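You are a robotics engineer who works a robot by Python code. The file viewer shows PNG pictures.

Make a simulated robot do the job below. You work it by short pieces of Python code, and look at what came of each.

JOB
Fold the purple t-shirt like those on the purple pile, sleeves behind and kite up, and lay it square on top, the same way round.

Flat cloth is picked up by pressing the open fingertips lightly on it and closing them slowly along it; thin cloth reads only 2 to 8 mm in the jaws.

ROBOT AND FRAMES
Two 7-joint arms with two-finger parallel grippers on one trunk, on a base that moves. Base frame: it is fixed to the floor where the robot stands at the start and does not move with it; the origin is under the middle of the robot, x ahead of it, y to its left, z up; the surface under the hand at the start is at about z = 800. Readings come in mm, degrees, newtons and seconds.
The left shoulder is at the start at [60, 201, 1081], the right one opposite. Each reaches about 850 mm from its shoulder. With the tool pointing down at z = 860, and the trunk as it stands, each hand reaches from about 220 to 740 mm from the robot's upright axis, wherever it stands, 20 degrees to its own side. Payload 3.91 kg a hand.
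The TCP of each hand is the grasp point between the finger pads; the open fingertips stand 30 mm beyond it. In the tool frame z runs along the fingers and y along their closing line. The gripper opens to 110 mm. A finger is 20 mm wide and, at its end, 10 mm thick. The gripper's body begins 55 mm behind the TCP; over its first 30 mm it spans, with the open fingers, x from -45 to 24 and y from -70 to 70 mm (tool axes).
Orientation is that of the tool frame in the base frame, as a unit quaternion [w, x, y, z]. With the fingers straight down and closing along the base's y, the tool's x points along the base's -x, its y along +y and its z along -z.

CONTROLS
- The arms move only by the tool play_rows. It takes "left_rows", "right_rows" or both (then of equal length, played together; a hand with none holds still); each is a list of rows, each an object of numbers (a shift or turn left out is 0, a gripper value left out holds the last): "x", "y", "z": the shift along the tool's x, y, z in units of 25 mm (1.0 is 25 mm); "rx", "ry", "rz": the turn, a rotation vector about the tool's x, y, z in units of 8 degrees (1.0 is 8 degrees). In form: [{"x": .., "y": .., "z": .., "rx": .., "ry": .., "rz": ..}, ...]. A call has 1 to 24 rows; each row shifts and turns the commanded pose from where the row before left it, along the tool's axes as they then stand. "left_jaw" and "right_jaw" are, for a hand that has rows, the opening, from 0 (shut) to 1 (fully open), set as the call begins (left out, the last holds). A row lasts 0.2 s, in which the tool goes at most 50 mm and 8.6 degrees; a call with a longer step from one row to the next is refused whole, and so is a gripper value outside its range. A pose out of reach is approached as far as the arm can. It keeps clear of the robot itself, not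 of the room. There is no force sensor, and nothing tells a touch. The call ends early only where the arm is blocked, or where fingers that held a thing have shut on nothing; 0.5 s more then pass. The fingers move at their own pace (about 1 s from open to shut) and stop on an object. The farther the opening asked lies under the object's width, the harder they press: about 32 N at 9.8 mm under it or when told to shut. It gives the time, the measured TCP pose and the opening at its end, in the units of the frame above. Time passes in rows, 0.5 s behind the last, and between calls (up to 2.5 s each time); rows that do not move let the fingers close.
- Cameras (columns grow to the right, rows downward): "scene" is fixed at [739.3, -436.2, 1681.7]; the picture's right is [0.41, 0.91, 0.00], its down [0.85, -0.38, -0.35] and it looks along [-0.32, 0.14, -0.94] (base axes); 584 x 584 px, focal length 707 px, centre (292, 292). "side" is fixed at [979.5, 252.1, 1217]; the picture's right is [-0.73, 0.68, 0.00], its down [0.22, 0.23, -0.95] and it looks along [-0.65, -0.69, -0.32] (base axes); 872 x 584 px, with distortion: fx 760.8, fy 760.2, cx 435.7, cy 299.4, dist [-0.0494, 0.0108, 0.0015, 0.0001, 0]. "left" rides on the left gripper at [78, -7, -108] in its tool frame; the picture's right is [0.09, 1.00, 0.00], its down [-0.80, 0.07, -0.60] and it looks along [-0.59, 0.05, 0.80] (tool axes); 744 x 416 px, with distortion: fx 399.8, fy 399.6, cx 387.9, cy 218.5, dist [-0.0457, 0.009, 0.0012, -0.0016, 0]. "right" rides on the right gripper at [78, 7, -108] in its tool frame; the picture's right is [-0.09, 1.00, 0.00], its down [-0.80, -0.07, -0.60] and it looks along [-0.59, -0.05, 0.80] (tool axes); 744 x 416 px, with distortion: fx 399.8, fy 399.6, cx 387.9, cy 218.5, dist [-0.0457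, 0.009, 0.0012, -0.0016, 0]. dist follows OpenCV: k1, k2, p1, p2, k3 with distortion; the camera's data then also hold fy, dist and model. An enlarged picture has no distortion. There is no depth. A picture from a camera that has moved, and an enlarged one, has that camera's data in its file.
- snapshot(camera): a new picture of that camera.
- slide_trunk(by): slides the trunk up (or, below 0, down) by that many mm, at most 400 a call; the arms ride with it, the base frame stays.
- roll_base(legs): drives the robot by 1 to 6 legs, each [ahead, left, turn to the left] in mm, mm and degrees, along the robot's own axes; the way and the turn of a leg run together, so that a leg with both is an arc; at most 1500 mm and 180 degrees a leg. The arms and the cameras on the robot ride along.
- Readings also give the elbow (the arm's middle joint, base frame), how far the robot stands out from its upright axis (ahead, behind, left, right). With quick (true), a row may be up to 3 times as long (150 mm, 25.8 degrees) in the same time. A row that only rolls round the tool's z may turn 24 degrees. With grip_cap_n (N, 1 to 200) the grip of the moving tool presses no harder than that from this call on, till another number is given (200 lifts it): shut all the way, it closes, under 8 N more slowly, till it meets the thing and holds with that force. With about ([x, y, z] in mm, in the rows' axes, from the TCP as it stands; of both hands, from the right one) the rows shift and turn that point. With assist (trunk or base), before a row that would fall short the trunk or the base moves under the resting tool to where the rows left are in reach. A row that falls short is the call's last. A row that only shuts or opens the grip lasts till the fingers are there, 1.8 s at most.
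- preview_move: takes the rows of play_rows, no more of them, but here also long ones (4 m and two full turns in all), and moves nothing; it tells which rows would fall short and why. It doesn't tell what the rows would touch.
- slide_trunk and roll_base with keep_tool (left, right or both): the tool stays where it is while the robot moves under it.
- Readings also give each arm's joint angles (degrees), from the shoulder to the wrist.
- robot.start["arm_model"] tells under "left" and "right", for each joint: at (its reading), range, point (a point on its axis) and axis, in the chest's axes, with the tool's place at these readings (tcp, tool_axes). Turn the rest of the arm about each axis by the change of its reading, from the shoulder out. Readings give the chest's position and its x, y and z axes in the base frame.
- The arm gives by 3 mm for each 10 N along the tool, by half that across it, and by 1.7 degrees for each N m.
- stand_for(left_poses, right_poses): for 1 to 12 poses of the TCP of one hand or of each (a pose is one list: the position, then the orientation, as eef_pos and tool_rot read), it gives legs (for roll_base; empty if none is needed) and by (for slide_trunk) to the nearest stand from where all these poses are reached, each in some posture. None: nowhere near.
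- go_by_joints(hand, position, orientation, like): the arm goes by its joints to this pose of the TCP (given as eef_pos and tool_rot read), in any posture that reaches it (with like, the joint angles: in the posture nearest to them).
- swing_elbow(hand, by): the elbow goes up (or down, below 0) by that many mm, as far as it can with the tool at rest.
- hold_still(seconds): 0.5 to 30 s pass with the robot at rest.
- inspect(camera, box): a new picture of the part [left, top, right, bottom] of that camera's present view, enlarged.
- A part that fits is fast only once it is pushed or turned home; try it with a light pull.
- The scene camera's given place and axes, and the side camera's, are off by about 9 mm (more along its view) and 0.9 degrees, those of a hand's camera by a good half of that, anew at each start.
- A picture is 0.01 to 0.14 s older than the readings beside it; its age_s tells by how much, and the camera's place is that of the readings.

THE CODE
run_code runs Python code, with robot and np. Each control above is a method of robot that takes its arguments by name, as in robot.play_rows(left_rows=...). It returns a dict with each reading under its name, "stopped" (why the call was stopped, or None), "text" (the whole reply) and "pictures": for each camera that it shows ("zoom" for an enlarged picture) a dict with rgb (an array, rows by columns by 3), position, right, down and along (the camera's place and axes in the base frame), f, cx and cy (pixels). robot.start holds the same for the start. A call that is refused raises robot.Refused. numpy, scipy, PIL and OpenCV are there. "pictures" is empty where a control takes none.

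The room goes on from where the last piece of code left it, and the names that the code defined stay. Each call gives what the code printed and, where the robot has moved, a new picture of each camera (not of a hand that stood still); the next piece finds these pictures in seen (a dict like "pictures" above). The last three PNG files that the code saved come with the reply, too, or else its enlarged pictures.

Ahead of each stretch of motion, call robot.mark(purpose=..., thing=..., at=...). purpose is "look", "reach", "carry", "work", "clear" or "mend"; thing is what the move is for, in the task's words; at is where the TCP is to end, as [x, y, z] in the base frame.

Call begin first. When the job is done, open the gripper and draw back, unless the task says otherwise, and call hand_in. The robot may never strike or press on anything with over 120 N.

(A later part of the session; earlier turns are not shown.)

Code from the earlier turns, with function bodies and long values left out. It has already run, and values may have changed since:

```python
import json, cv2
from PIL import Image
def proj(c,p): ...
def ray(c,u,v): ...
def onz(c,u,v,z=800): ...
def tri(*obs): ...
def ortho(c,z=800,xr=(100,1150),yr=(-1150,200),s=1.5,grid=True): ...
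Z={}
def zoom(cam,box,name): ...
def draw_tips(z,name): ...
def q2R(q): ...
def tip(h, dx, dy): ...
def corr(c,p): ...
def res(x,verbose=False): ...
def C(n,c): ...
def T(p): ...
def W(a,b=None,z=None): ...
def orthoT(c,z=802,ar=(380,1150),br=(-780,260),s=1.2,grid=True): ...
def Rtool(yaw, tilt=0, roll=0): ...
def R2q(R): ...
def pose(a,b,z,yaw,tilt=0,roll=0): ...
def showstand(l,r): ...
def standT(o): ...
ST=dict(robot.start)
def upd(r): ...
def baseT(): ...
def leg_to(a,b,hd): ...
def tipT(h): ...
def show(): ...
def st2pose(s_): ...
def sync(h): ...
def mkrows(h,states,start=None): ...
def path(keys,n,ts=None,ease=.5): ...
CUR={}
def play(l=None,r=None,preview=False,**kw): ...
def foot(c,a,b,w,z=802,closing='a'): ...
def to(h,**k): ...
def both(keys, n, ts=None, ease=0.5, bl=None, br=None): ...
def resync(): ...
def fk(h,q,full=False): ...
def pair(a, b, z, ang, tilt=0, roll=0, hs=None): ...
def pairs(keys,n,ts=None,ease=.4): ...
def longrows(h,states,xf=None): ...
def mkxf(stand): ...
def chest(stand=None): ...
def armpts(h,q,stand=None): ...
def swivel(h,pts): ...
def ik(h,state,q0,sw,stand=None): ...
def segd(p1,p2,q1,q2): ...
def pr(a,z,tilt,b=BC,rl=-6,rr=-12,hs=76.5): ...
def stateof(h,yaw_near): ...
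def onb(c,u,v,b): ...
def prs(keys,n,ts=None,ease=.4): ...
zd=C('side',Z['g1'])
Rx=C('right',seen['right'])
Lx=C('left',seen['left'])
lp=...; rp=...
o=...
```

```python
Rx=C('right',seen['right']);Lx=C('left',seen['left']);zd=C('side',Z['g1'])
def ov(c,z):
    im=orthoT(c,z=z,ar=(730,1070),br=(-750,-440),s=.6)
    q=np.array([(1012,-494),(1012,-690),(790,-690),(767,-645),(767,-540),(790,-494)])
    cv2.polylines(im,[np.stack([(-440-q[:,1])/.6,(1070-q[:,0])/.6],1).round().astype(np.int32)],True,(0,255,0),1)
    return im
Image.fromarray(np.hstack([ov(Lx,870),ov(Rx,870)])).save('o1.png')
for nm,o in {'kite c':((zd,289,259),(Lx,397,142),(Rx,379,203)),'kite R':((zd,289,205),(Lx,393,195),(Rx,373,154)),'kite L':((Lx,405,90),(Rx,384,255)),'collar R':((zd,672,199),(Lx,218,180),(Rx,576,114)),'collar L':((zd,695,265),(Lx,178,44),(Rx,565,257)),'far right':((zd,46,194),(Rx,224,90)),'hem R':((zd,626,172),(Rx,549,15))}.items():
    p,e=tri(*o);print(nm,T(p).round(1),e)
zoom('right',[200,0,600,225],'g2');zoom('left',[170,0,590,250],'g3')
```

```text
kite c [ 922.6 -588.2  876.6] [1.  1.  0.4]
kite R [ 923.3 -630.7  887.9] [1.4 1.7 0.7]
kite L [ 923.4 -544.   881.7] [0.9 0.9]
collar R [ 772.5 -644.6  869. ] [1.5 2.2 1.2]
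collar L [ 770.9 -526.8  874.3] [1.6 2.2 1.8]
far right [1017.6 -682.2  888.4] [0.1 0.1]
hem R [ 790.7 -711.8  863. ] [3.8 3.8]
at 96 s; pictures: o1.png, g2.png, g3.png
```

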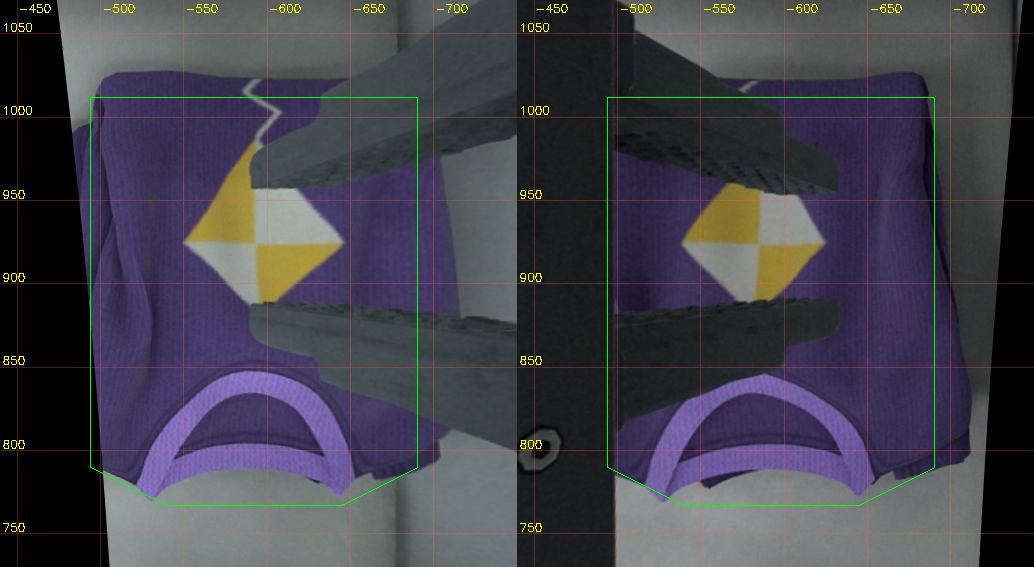

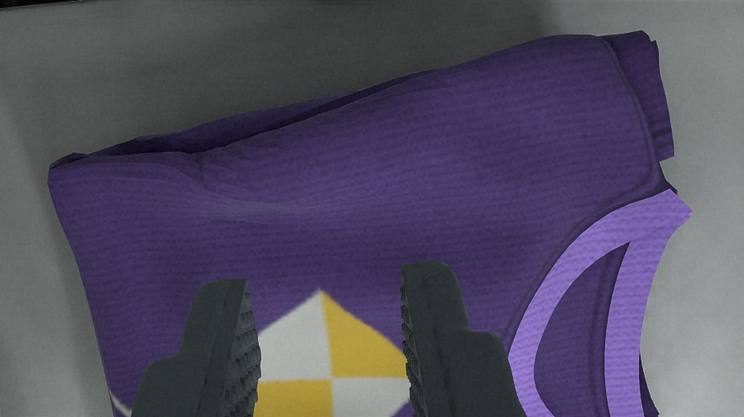

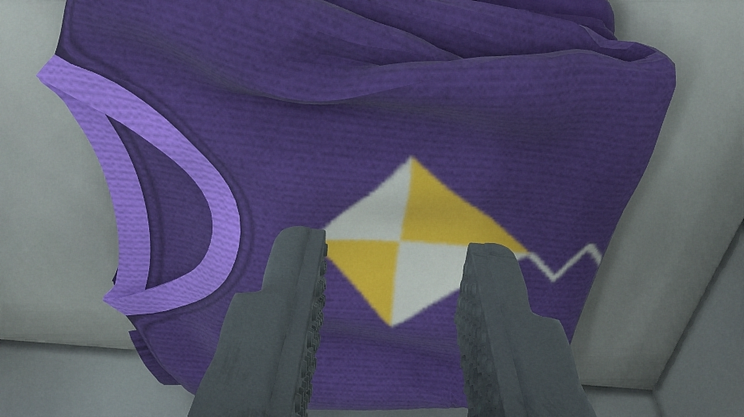

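```python
zr=C('right',Z['g2']);zl=C('left',Z['g3'])
print('right edge',[T(onz(zr,u,v,872)).round(0)[:2] for u,v in[(49,168),(160,134),(290,103),(420,70),(570,35),(645,30)]])
print('top silhouette',[onb(zd,u,v,-675).round(0) for u,v in[(46,194),(210,168),(380,154),(540,159)]])
print('left hem corner',[T(onz(zd,645,348,z)).round(0) for z in(850,853,856)])
print('left edge mid',[T(onz(zd,300,374,z)).round(0) for z in(853,856)])
print('left far',T(onz(zl,675,70,872)).round(0))
# pile before and after, in the side camera
old=Z['z_pile'];print('old tips',[onb(C('side',old),u,v,-537).round(1) for u,v in[(727,257),(735,310),(748,358)]])
print('new tips',[onb(zd,u,v,-537).round(1) for u,v in[(709,313),(716,365),(729,408)]])
zoom('side',[100,260,200,370],'g1');zoom('side',[0,265,110,385],'g2');zoom('left',[170,0,590,90],'g3')
```

```text
right edge [array([1024., -682.]), array([ 979., -691.]), array([ 929., -698.]), array([ 880., -705.]), array([ 825., -712.]), array([ 798., -711.])]
top silhouette [array([1016., -675.,  890.]), array([ 954., -675.,  895.]), array([ 887., -675.,  894.]), array([ 823., -675.,  884.])]
left hem corner [array([ 793., -499.,  850.]), array([ 793., -490.,  853.]), array([ 794., -481.,  856.])]
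left edge mid [array([ 917., -509.,  853.]), array([ 917., -500.,  856.])]
left far [1024. -504.  872.]
old tips [array([ 766.1, -537. ,  848.2]), array([ 765.3, -537. ,  826.3]), array([ 762.5, -537. ,  805.9])]
new tips [array([ 766. , -537. ,  848.7]), array([ 765.5, -537. ,  825.8]), array([ 762.3, -537. ,  806.2])]
at 96 s; pictures: g1.png, g2.png, g3.png
```

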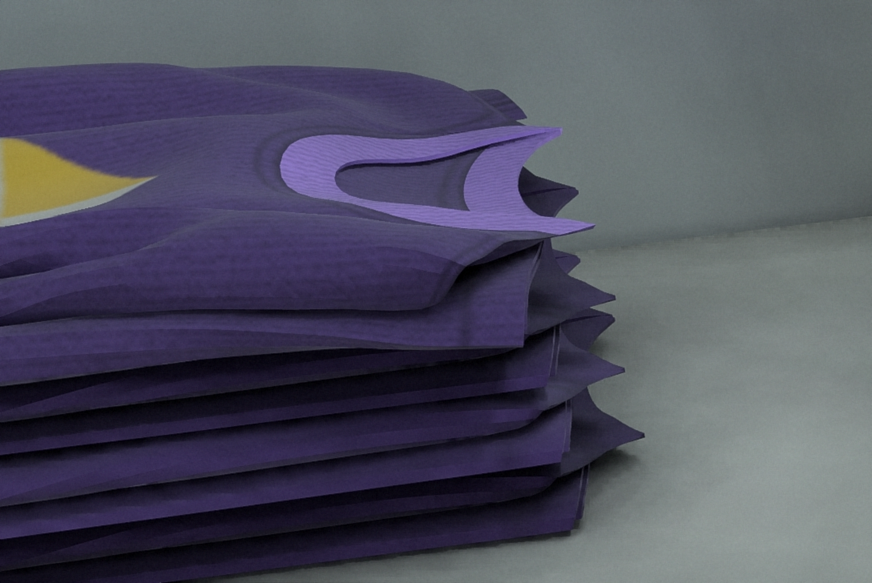

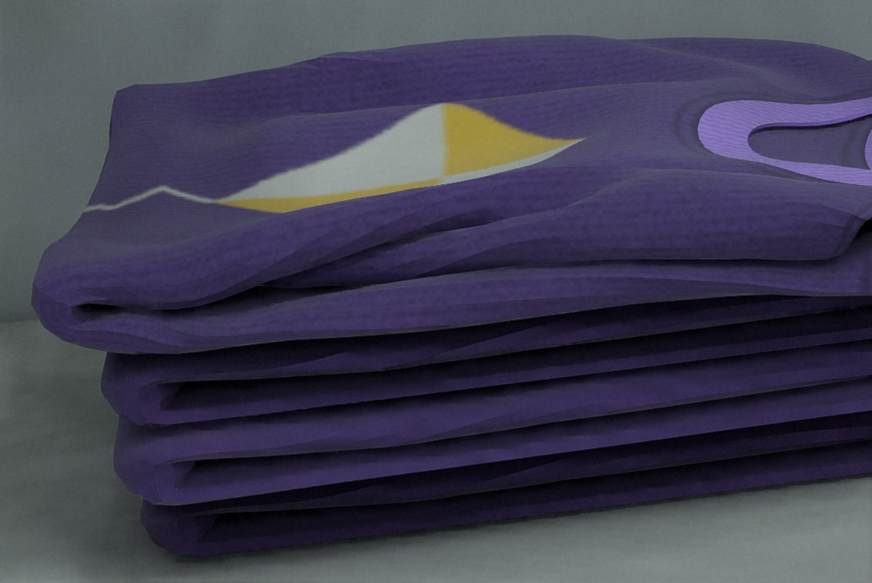

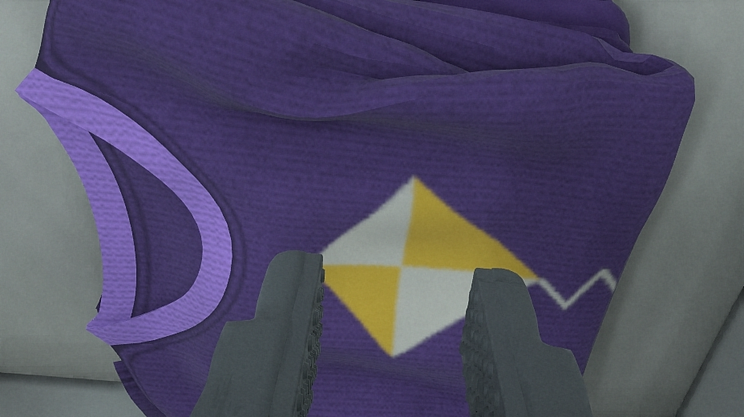

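```python
l1=[815,-425,1075,-90,0,0];r1=[815,-590,1075,90,0,-4]
lp=path([CUR['left'],l1],8,ease=.6);rp=path([CUR['right'],r1],8,ease=.6)
o=play(lp,rp,preview=True)
if 'every row' in o['text']:
    robot.mark(purpose='clear',thing='folded purple t-shirt on the pile',at=list(st2pose(r1)[0]))
    o=play(lp,rp,left_jaw=1,right_jaw=1,grip_cap_n=200);show()
```

```text
every row is in reach
left tip [ 815.  -424.4 1075. ] w 110.2 q [-39.1, 33.3, 4.3, 95.5, -18.5, 66.1, -22.0] elbow [ 704. -158. 1436.]
right tip [ 815.3 -589.6 1075.6] w 109.4 q [-31.3, 17.8, -22.8, 104.2, -19.1, 63.2, -87.0] elbow [ 534. -577. 1451.]
base (array([ 458.8, -281.2]), np.float64(-15.27)) chest z 1129.9 t 97.9 stopped None
at 98 s; pictures: scene, right, left, side
```

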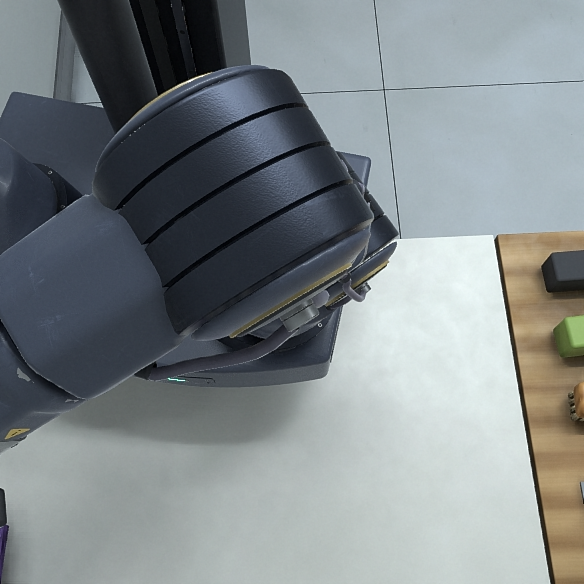

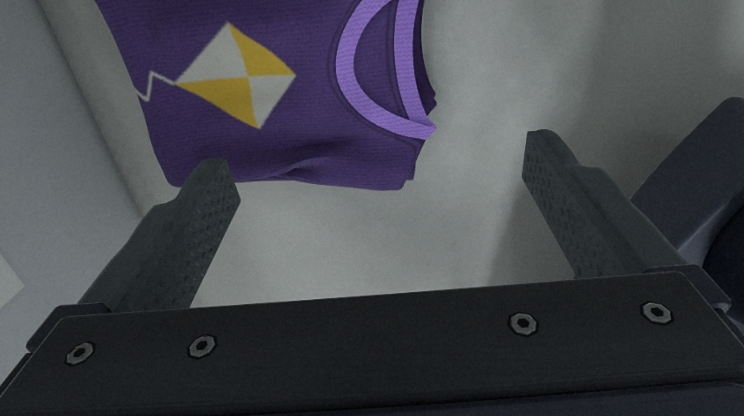

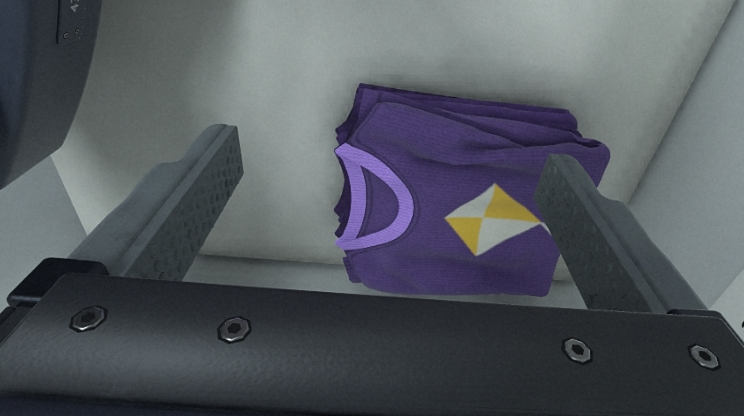

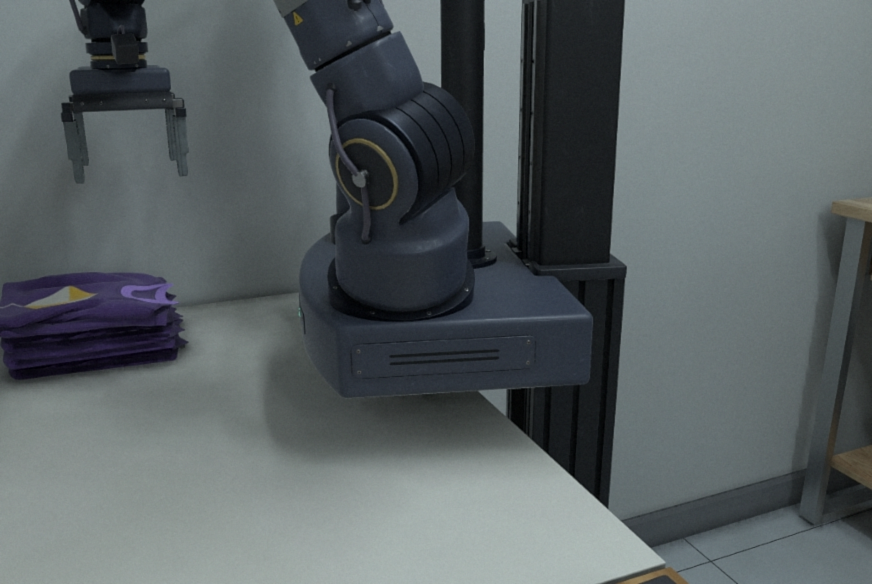

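```python
zl=C('left',zoom('left',[300,70,640,310],'g1'));Rx=C('right',seen['right'])
Image.fromarray(np.hstack([ov(zl,868),ov(Rx,868)])).save('o1.png')
```

```text
at 98 s; pictures: g1.png, o1.png
```

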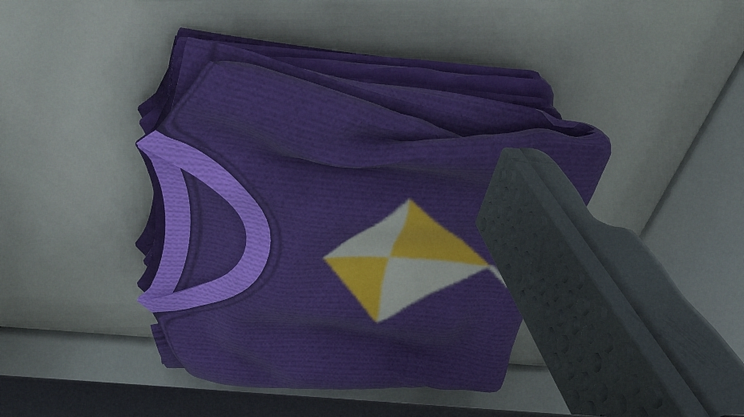

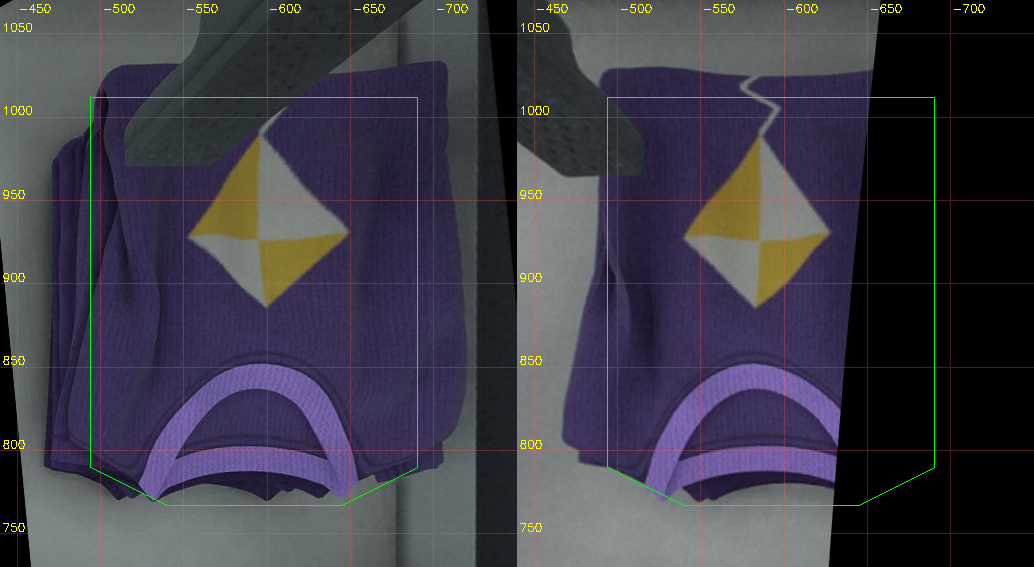

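```python
AC=850
lA=path([CUR['left'],[842,-445,950,-90,0,-10],[AC,-456,885,-90,0,-8],[AC,-457,852,-90,0,-6]],16,[0,.5,.8,1],ease=.5)
rA=path([CUR['right'],[838,-675,975,90,0,-24],[AC,-721,903,90,0,-31],[AC,-724.5,858,90,0,-31]],16,[0,.45,.77,1],ease=.5)
lB=path([lA[-1],[AC,-474,853,-90,0,-6],[AC,-483,859,-90,0,-6],[AC,-494,859.5,-90,0,-6]],8,[0,.4,.68,1],ease=.4)
rB=path([rA[-1],[AC,-703,858,90,0,-25]],8,ease=.4)
pts=np.array([[101,0,-123],[84,0,-100],[92,0,-145],[10,33,30],[10,-33,30],[24,62,-55],[24,-62,-55],[50,0,-205]])
for s_ in list(rA[1::2])+list(rB[1::2]):
    p,R=st2pose(s_);print(np.round(s_[[0,1,2,5]]),'outermost b',T(p+pts@R.T)[:,1].min().round(0))
o=play(list(lA)+list(lB),list(rA)+list(rB),preview=True)
qr=np.array(ST['right_joint angles'])
for s_ in (rA[5],rA[10],rA[-1],rB[-1]):
    qr,e,pp=ik('right',s_,qr,28);print('elbow at worst',T(pp[3]).round(0))
```

```text
[ 820. -607. 1057.   -9.] outermost b -684.0
[ 826. -630. 1031.  -14.] outermost b -690.0
[ 833. -657.  999.  -20.] outermost b -698.0
[ 840. -684.  964.  -25.] outermost b -709.0
[ 848. -711.  927.  -30.] outermost b -723.0
[ 850. -722.  896.  -31.] outermost b -730.0
[ 850. -724.  873.  -31.] outermost b -733.0
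[ 850. -724.  858.  -31.] outermost b -733.0
[ 850. -720.  858.  -30.] outermost b -732.0
[ 850. -714.  858.  -28.] outermost b -731.0
[ 850. -707.  858.  -26.] outermost b -730.0
[ 850. -703.  858.  -25.] outermost b -730.0
every row is in reach
elbow at worst [ 592. -648. 1404.]
elbow at worst [ 656. -671. 1346.]
elbow at worst [ 682. -680. 1311.]
elbow at worst [ 677. -679. 1319.]
at 98 s; pictures: scene, side
```

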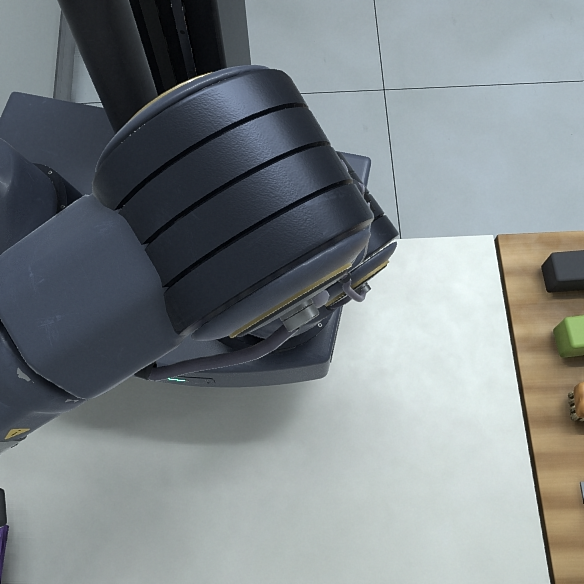

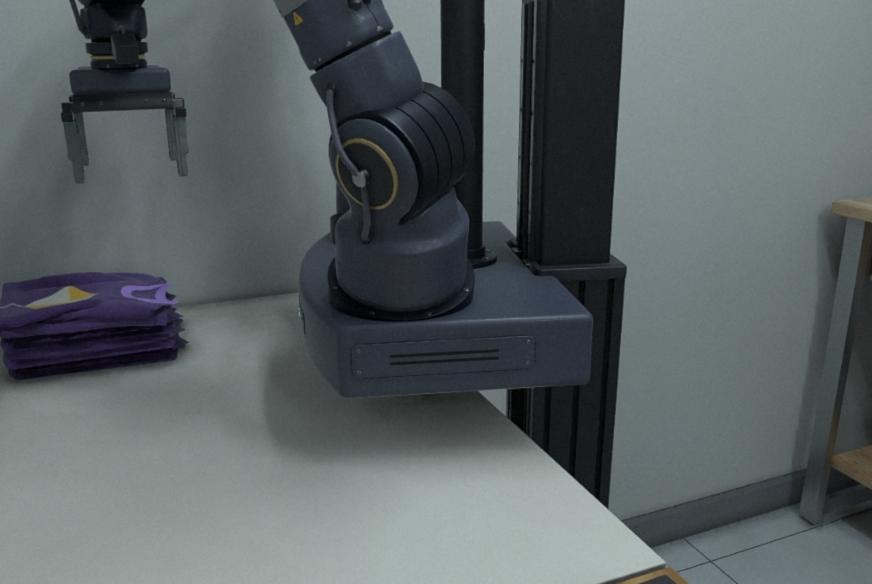

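```python
robot.mark(purpose='reach',thing='sides of the folded purple t-shirt, to square it on the pile',at=list(st2pose(rA[-1])[0]))
o=play(lA[:11],rA[:11],left_jaw=.52,right_jaw=.52);show()
if T(ST['right_elbow'])[1]>-655 and not o['stopped']:
    o=play(lA[11:],rA[11:]);show()
    zoom('side',[0,200,260,390],'g1')
```

```text
left tip [ 849.9 -454.3  898.2] w 57.2 q [-31.0, 53.1, 0.6, 100.5, -22.5, 32.1, -24.2] elbow [ 777. -227. 1369.]
right tip [ 850.1 -718.6  911.4] w 57.6 q [-28.2, 50.5, -39.1, 104.6, -42.2, 31.9, -67.5] elbow [ 697. -516. 1375.]
base (array([ 458.8, -281.2]), np.float64(-15.27)) chest z 1130.3 t 100.6 stopped None
left tip [ 850.3 -456.6  852.4] w 57.2 q [-31.9, 60.5, -1.6, 97.4, -23.7, 30.2, -22.7] elbow [ 787. -259. 1340.]
right tip [ 850.3 -724.3  858.2] w 57.6 q [-25.3, 59.2, -39.7, 103.0, -43.4, 24.9, -62.7] elbow [ 732. -509. 1336.]
base (array([ 458.8, -281.2]), np.float64(-15.27)) chest z 1130.2 t 102.0 stopped None
at 102 s; pictures: scene, right, left, side, g1.png
```

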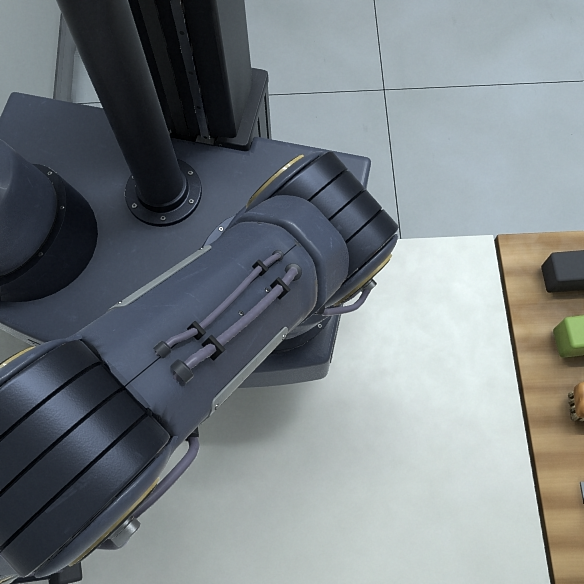

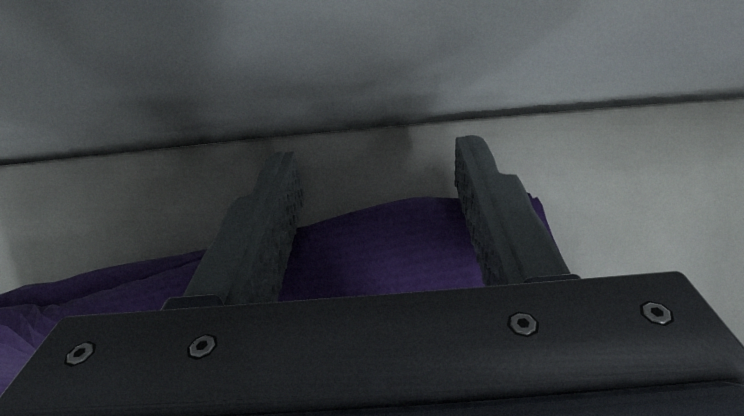

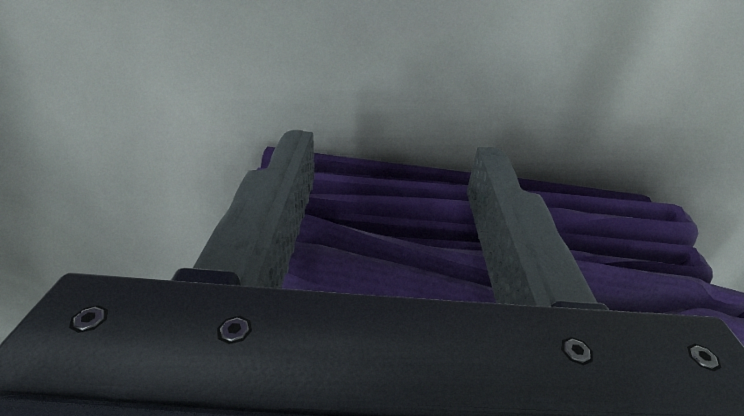

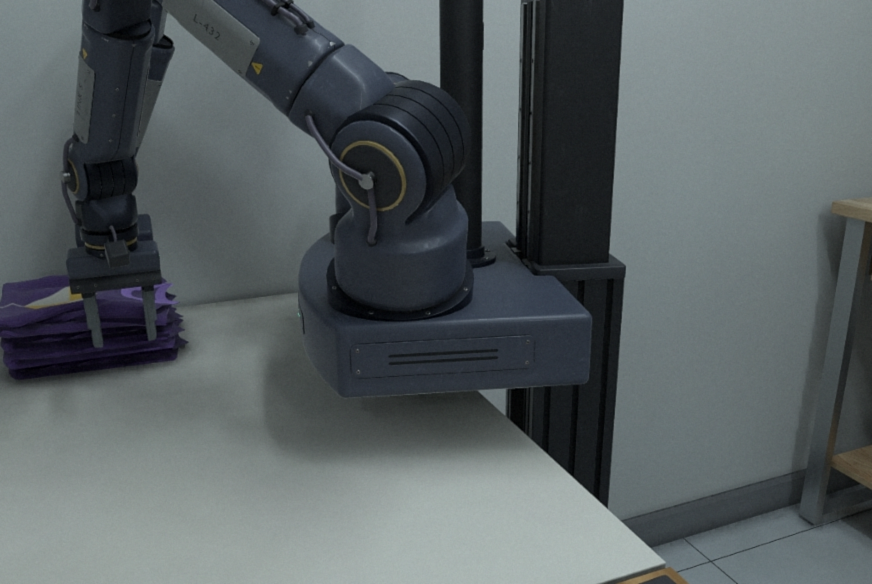

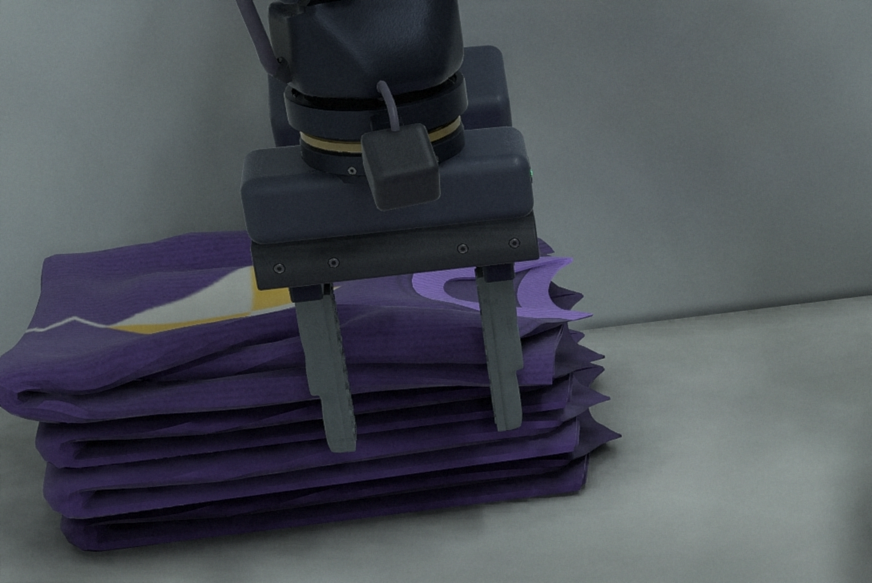

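```python
robot.mark(purpose='work',thing='sides of the folded purple t-shirt, to square it on the pile',at=list(st2pose(rB[-1])[0]))
o=play(lB,rB);show()
zoom('side',[0,200,260,390],'g1')
```

```text
left tip [ 850.2 -494.   860.2] w 57.2 q [-34.2, 63.3, -0.1, 90.4, -22.3, 35.3, -21.7] elbow [ 782. -277. 1331.]
right tip [ 849.6 -703.4  859.8] w 56.9 q [-22.4, 54.9, -34.4, 103.7, -41.3, 26.5, -67.1] elbow [ 719. -532. 1349.]
base (array([ 458.9, -281.3]), np.float64(-15.37)) chest z 1130.2 t 104.3 stopped None
at 104 s; pictures: scene, right, left, side, g1.png
```

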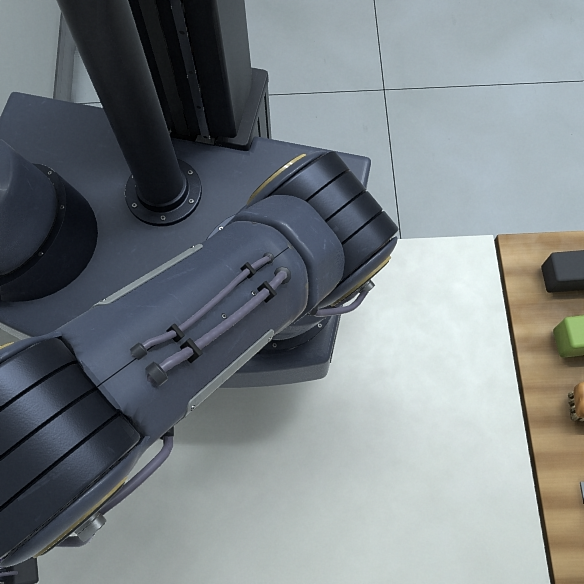

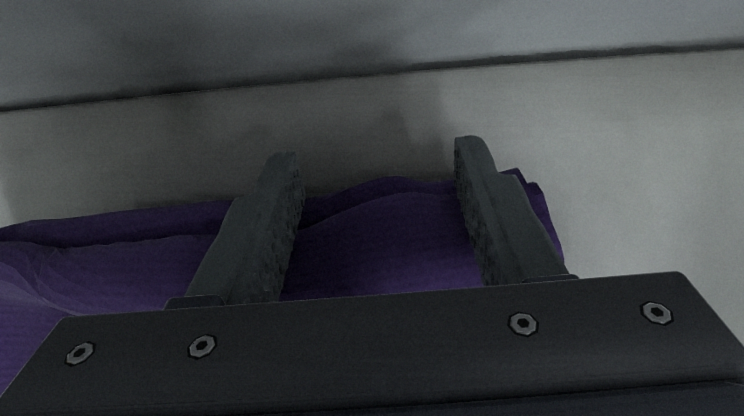

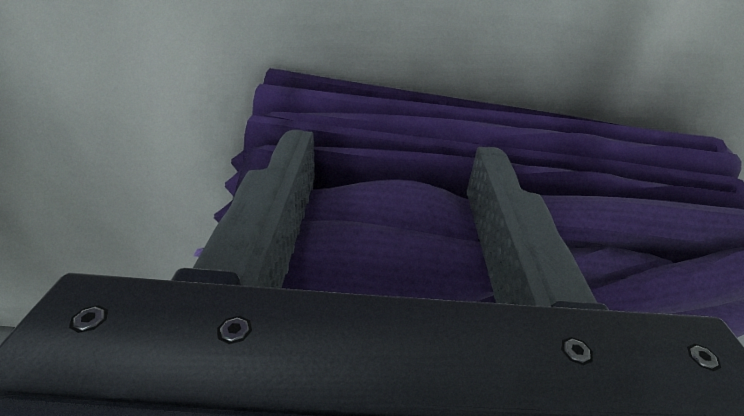

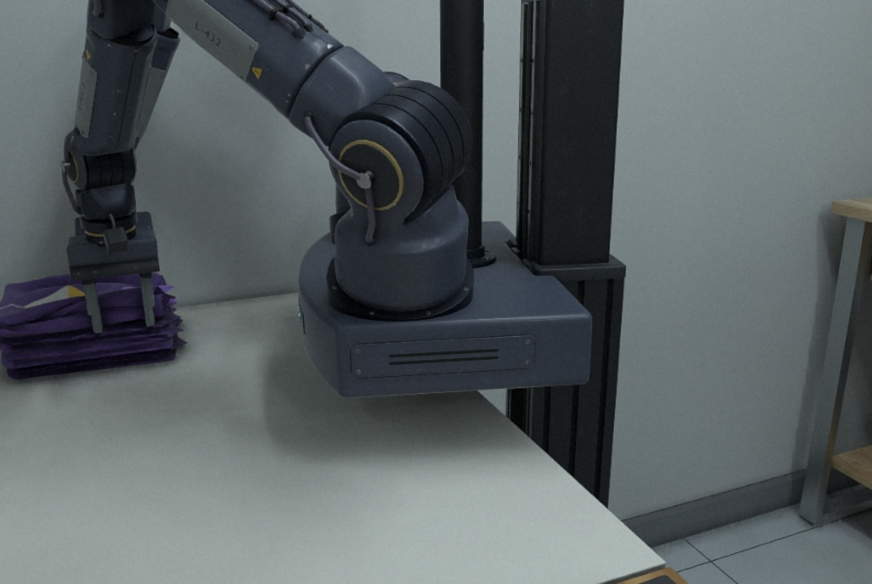

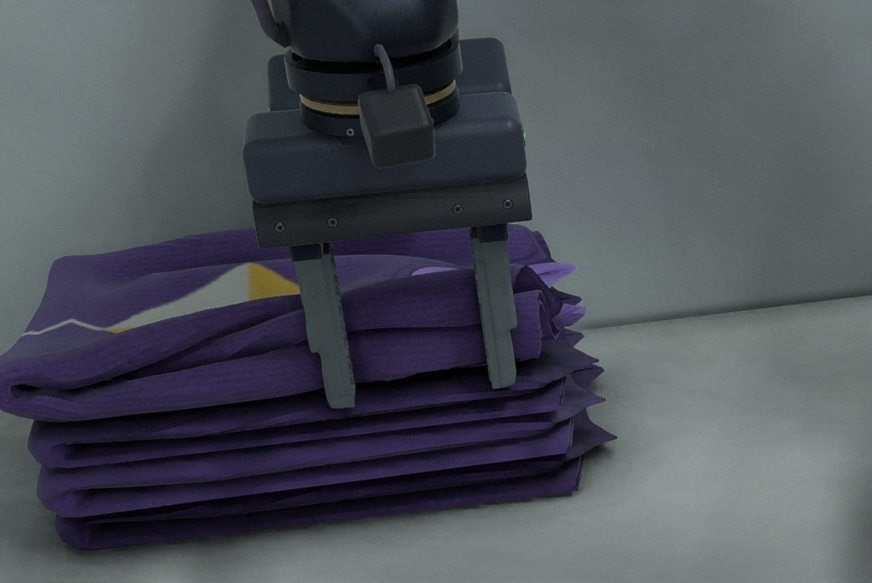

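```python
lC=path([CUR['left'],[AC,-474,864,-90,0,-6],[AC,-458,900,-90,0,-8],[840,-440,985,-90,0,-6],[835,-425,1075,-90,0,0]],16,[0,.2,.42,.72,1],ease=.4)
rC=path([CUR['right'],[AC,-716,868,90,0,-29],[AC,-714,912,90,0,-29],[842,-668,990,90,0,-20],[835,-615,1075,90,0,-8]],16,[0,.2,.42,.72,1],ease=.4)
print(min(T(st2pose(s_)[0]+pts@st2pose(s_)[1].T)[:,1].min() for s_ in rC))
o=play(lC,rC,preview=True)
if 'every row' in o['text']:
    robot.mark(purpose='clear',thing='folded purple t-shirt on the pile',at=list(st2pose(rC[-1])[0]))
    o=play(lC,rC,left_jaw=.52,right_jaw=.52);show()
    zoom('side',[0,230,220,390],'g1')
```

```text
-730.1839108499764
every row is in reach
left tip [ 835.2 -425.1 1076.1] w 57.2 q [-38.3, 34.7, 2.7, 92.6, -18.4, 66.9, -24.8] elbow [ 710. -163. 1433.]
right tip [ 835.1 -614.3 1075.9] w 56.9 q [-28.7, 21.1, -22.0, 100.0, -22.6, 63.7, -87.0] elbow [ 553. -575. 1447.]
base (array([ 458.8, -281.2]), np.float64(-15.27)) chest z 1131.0 t 108.8 stopped None
at 109 s; pictures: scene, right, left, side, g1.png
```

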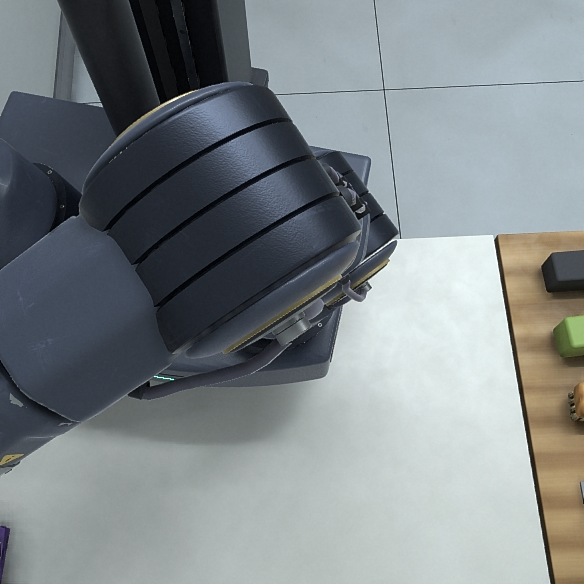

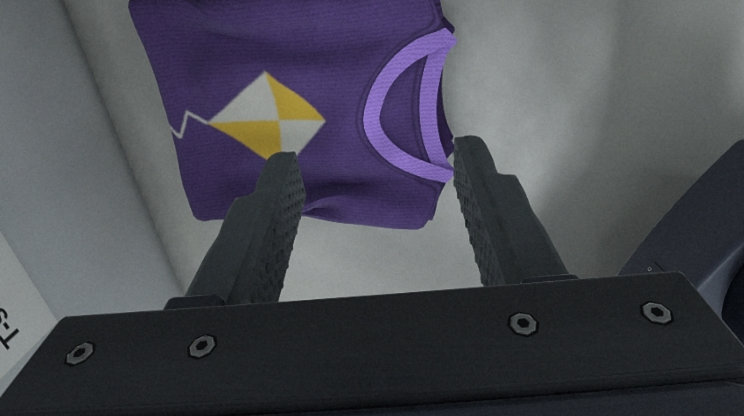

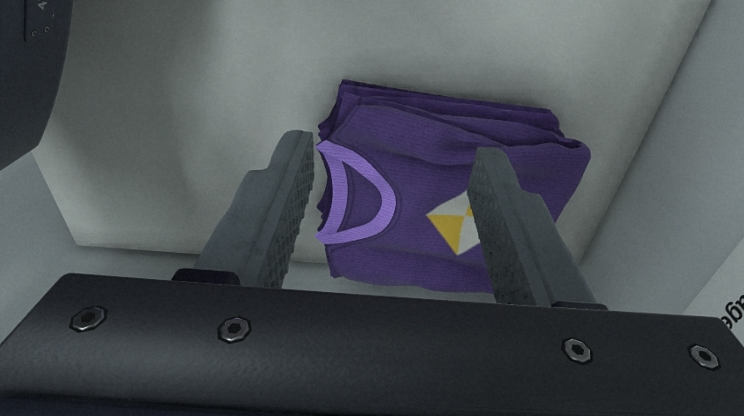

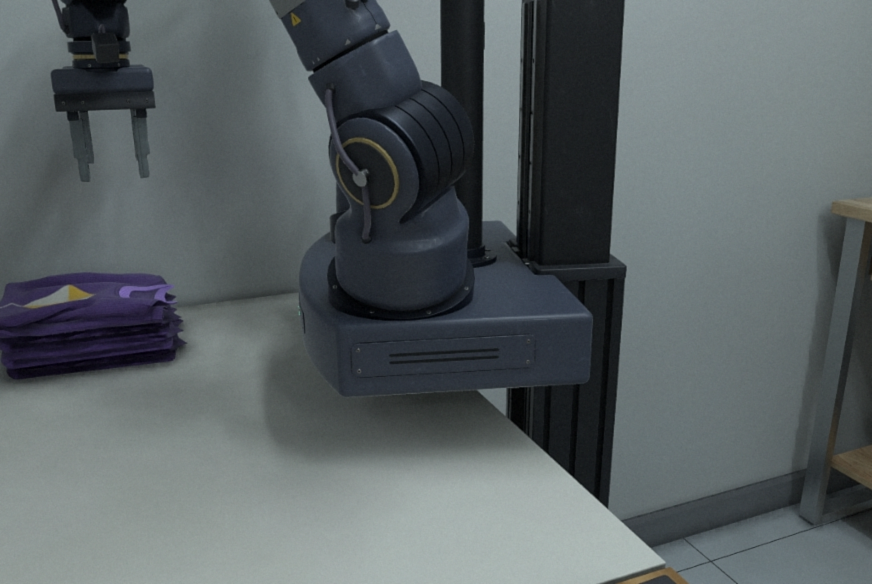

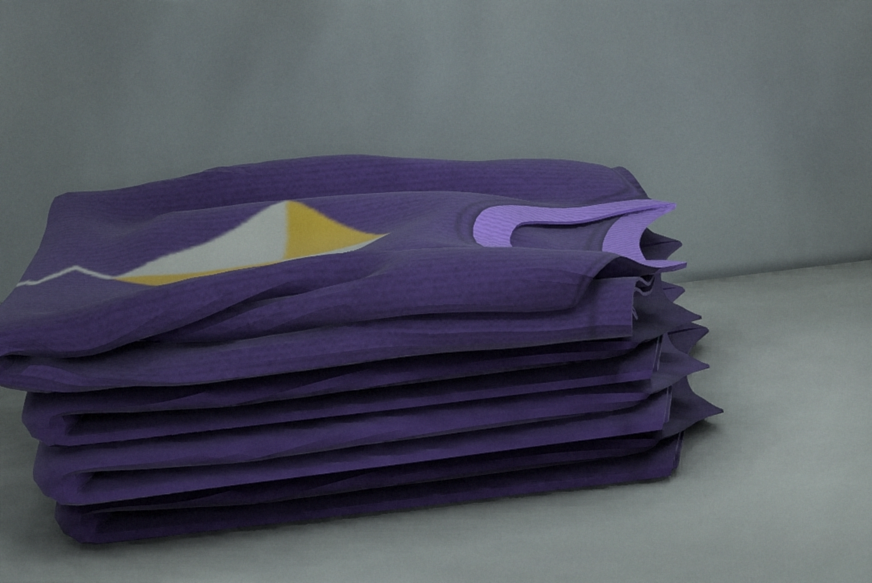

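```python
zd=C('side',Z['g1'])
zl=C('left',zoom('left',[290,60,630,310],'g2'));zr=C('right',zoom('right',[110,0,490,250],'g3'))
Lx=C('left',seen['left']);Rx=C('right',seen['right'])
Image.fromarray(np.hstack([ov(Lx,874),ov(Rx,874)])).save('o1.png')
for nm,o in {'kite c':((zd,286,256),(Rx,278,121)),'kite top':((zd,389,235),(Rx,326,121),(Lx,426,215)),'collar R':((zd,678,204),(Lx,317,237),(Rx,456,41)),'collar L':((zd,688,265),(Lx,316,146)),'shoulder L':((zd,577,300),(Lx,358,103),(Rx,424,228)),'hem L':((zd,631,335),(Lx,353,94))}.items():
    p,e=tri(*o);print(nm,T(p).round(1),e)
print('pile bottom hem corner',T(tri((zd,676,479),(Lx,342,80))[0]).round(1),'pile bottom tip',onb(zd,724,411,-533).round(1))
```

```text
kite c [ 923.7 -587.4  877.9] [1. 1.]
kite top [ 883.6 -585.9  883.4] [1.  1.  1.4]
collar R [ 771.2 -637.8  868.2] [2.1 2.1 0.7]
collar L [ 773.5 -526.4  873.4] [1. 1.]
shoulder L [ 810.9 -476.1  882.6] [5.5 2.5 5.8]
hem L [ 801.9 -478.8  862.5] [3.7 3.7]
pile bottom hem corner [ 788.9 -488.9  796.7] pile bottom tip [ 764.6 -533.   806.7]
at 109 s; pictures: g2.png, g3.png, o1.png
```

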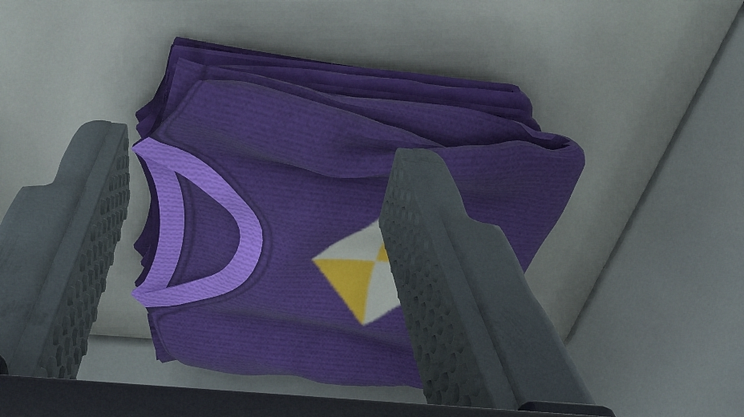

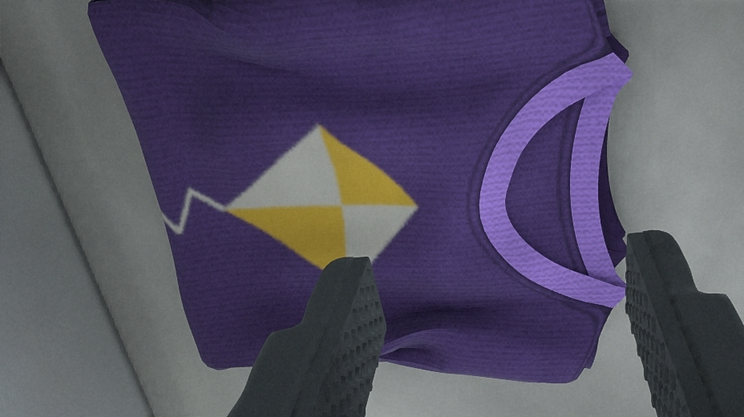

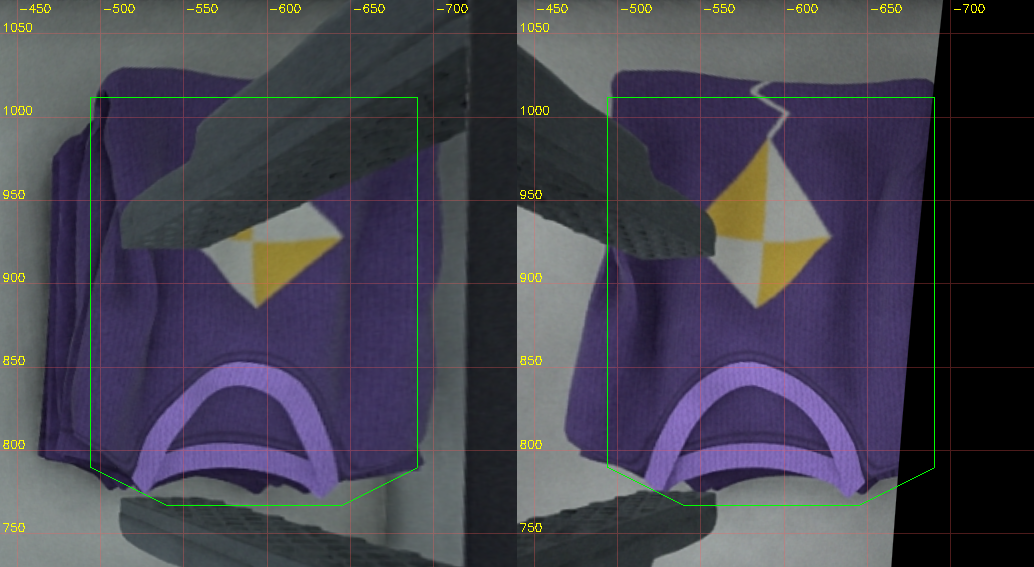

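```python
l1=[740,-395,1090,-90,0,0];r1=[725,-575,1090,90,0,-3]
lp=path([CUR['left'],l1],6,ease=.6);rp=path([CUR['right'],r1],6,ease=.6)
o=play(lp,rp,preview=True)
if 'every row' in o['text']:
    robot.mark(purpose='clear',thing='folded purple t-shirt on the pile',at=list(st2pose(r1)[0]))
    o=play(lp,rp,left_jaw=1,right_jaw=1);show()
    zoom('side',[0,230,220,390],'g1');zoom('left',[380,80,744,320],'g2')
```

```text
every row is in reach
left tip [ 739.7 -394.3 1089.7] w 110.2 q [-45.5, 24.0, 5.8, 107.6, -16.6, 65.4, -14.5] elbow [ 666. -119. 1455.]
right tip [ 725.1 -574.6 1090.3] w 109.8 q [-33.8, 1.3, -19.1, 119.0, -24.1, 66.9, -79.7] elbow [ 441. -606. 1450.]
base (array([ 458.8, -281.2]), np.float64(-15.27)) chest z 1131.0 t 110.4 stopped None
at 110 s; pictures: scene, right, left, side, g1.png, g2.png
```

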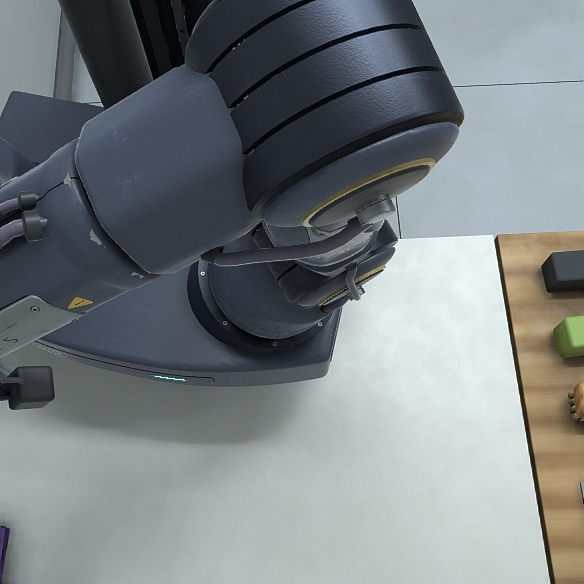

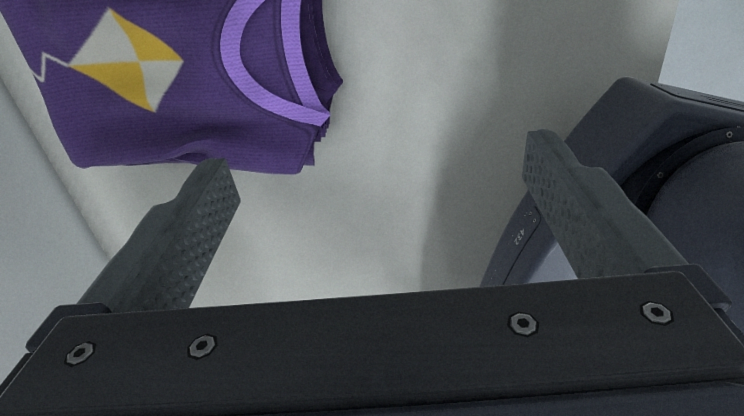

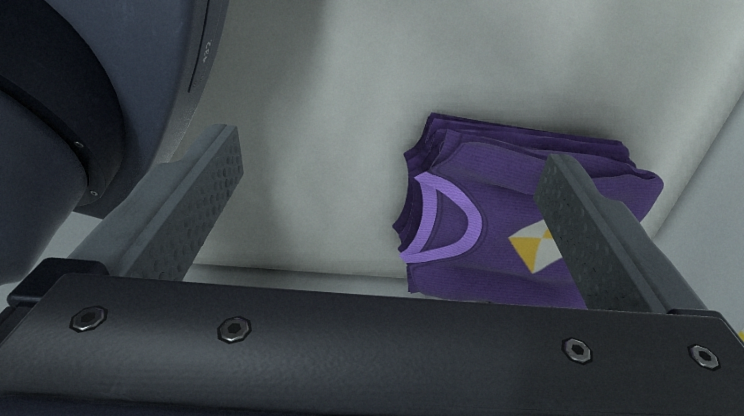

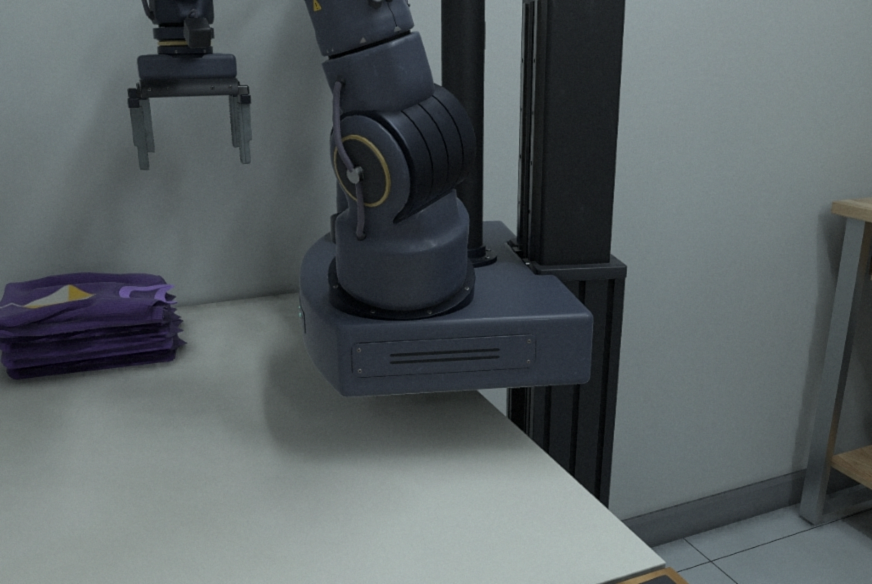

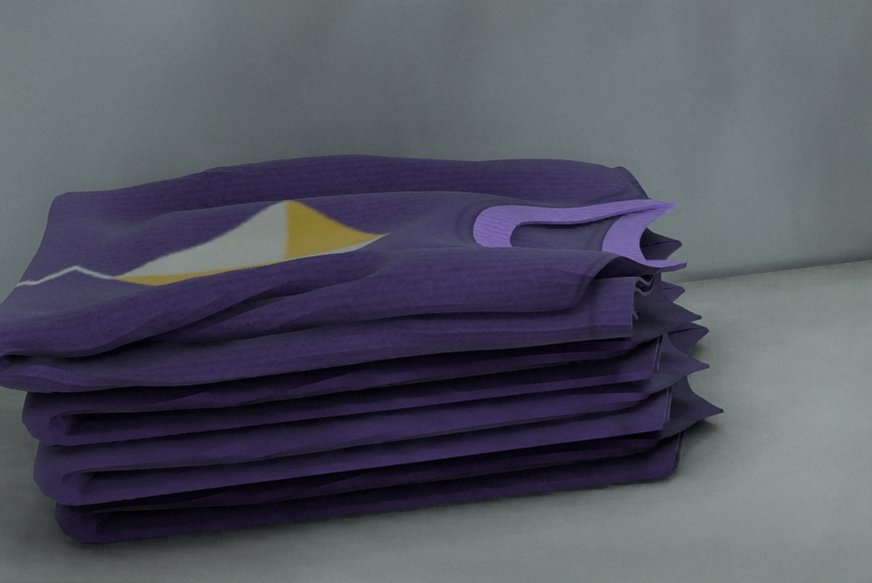

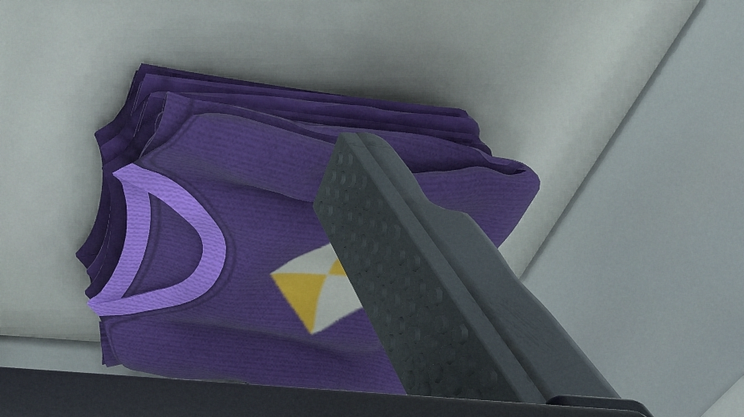

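Request:
hand_in()

```text
Handed in.
```

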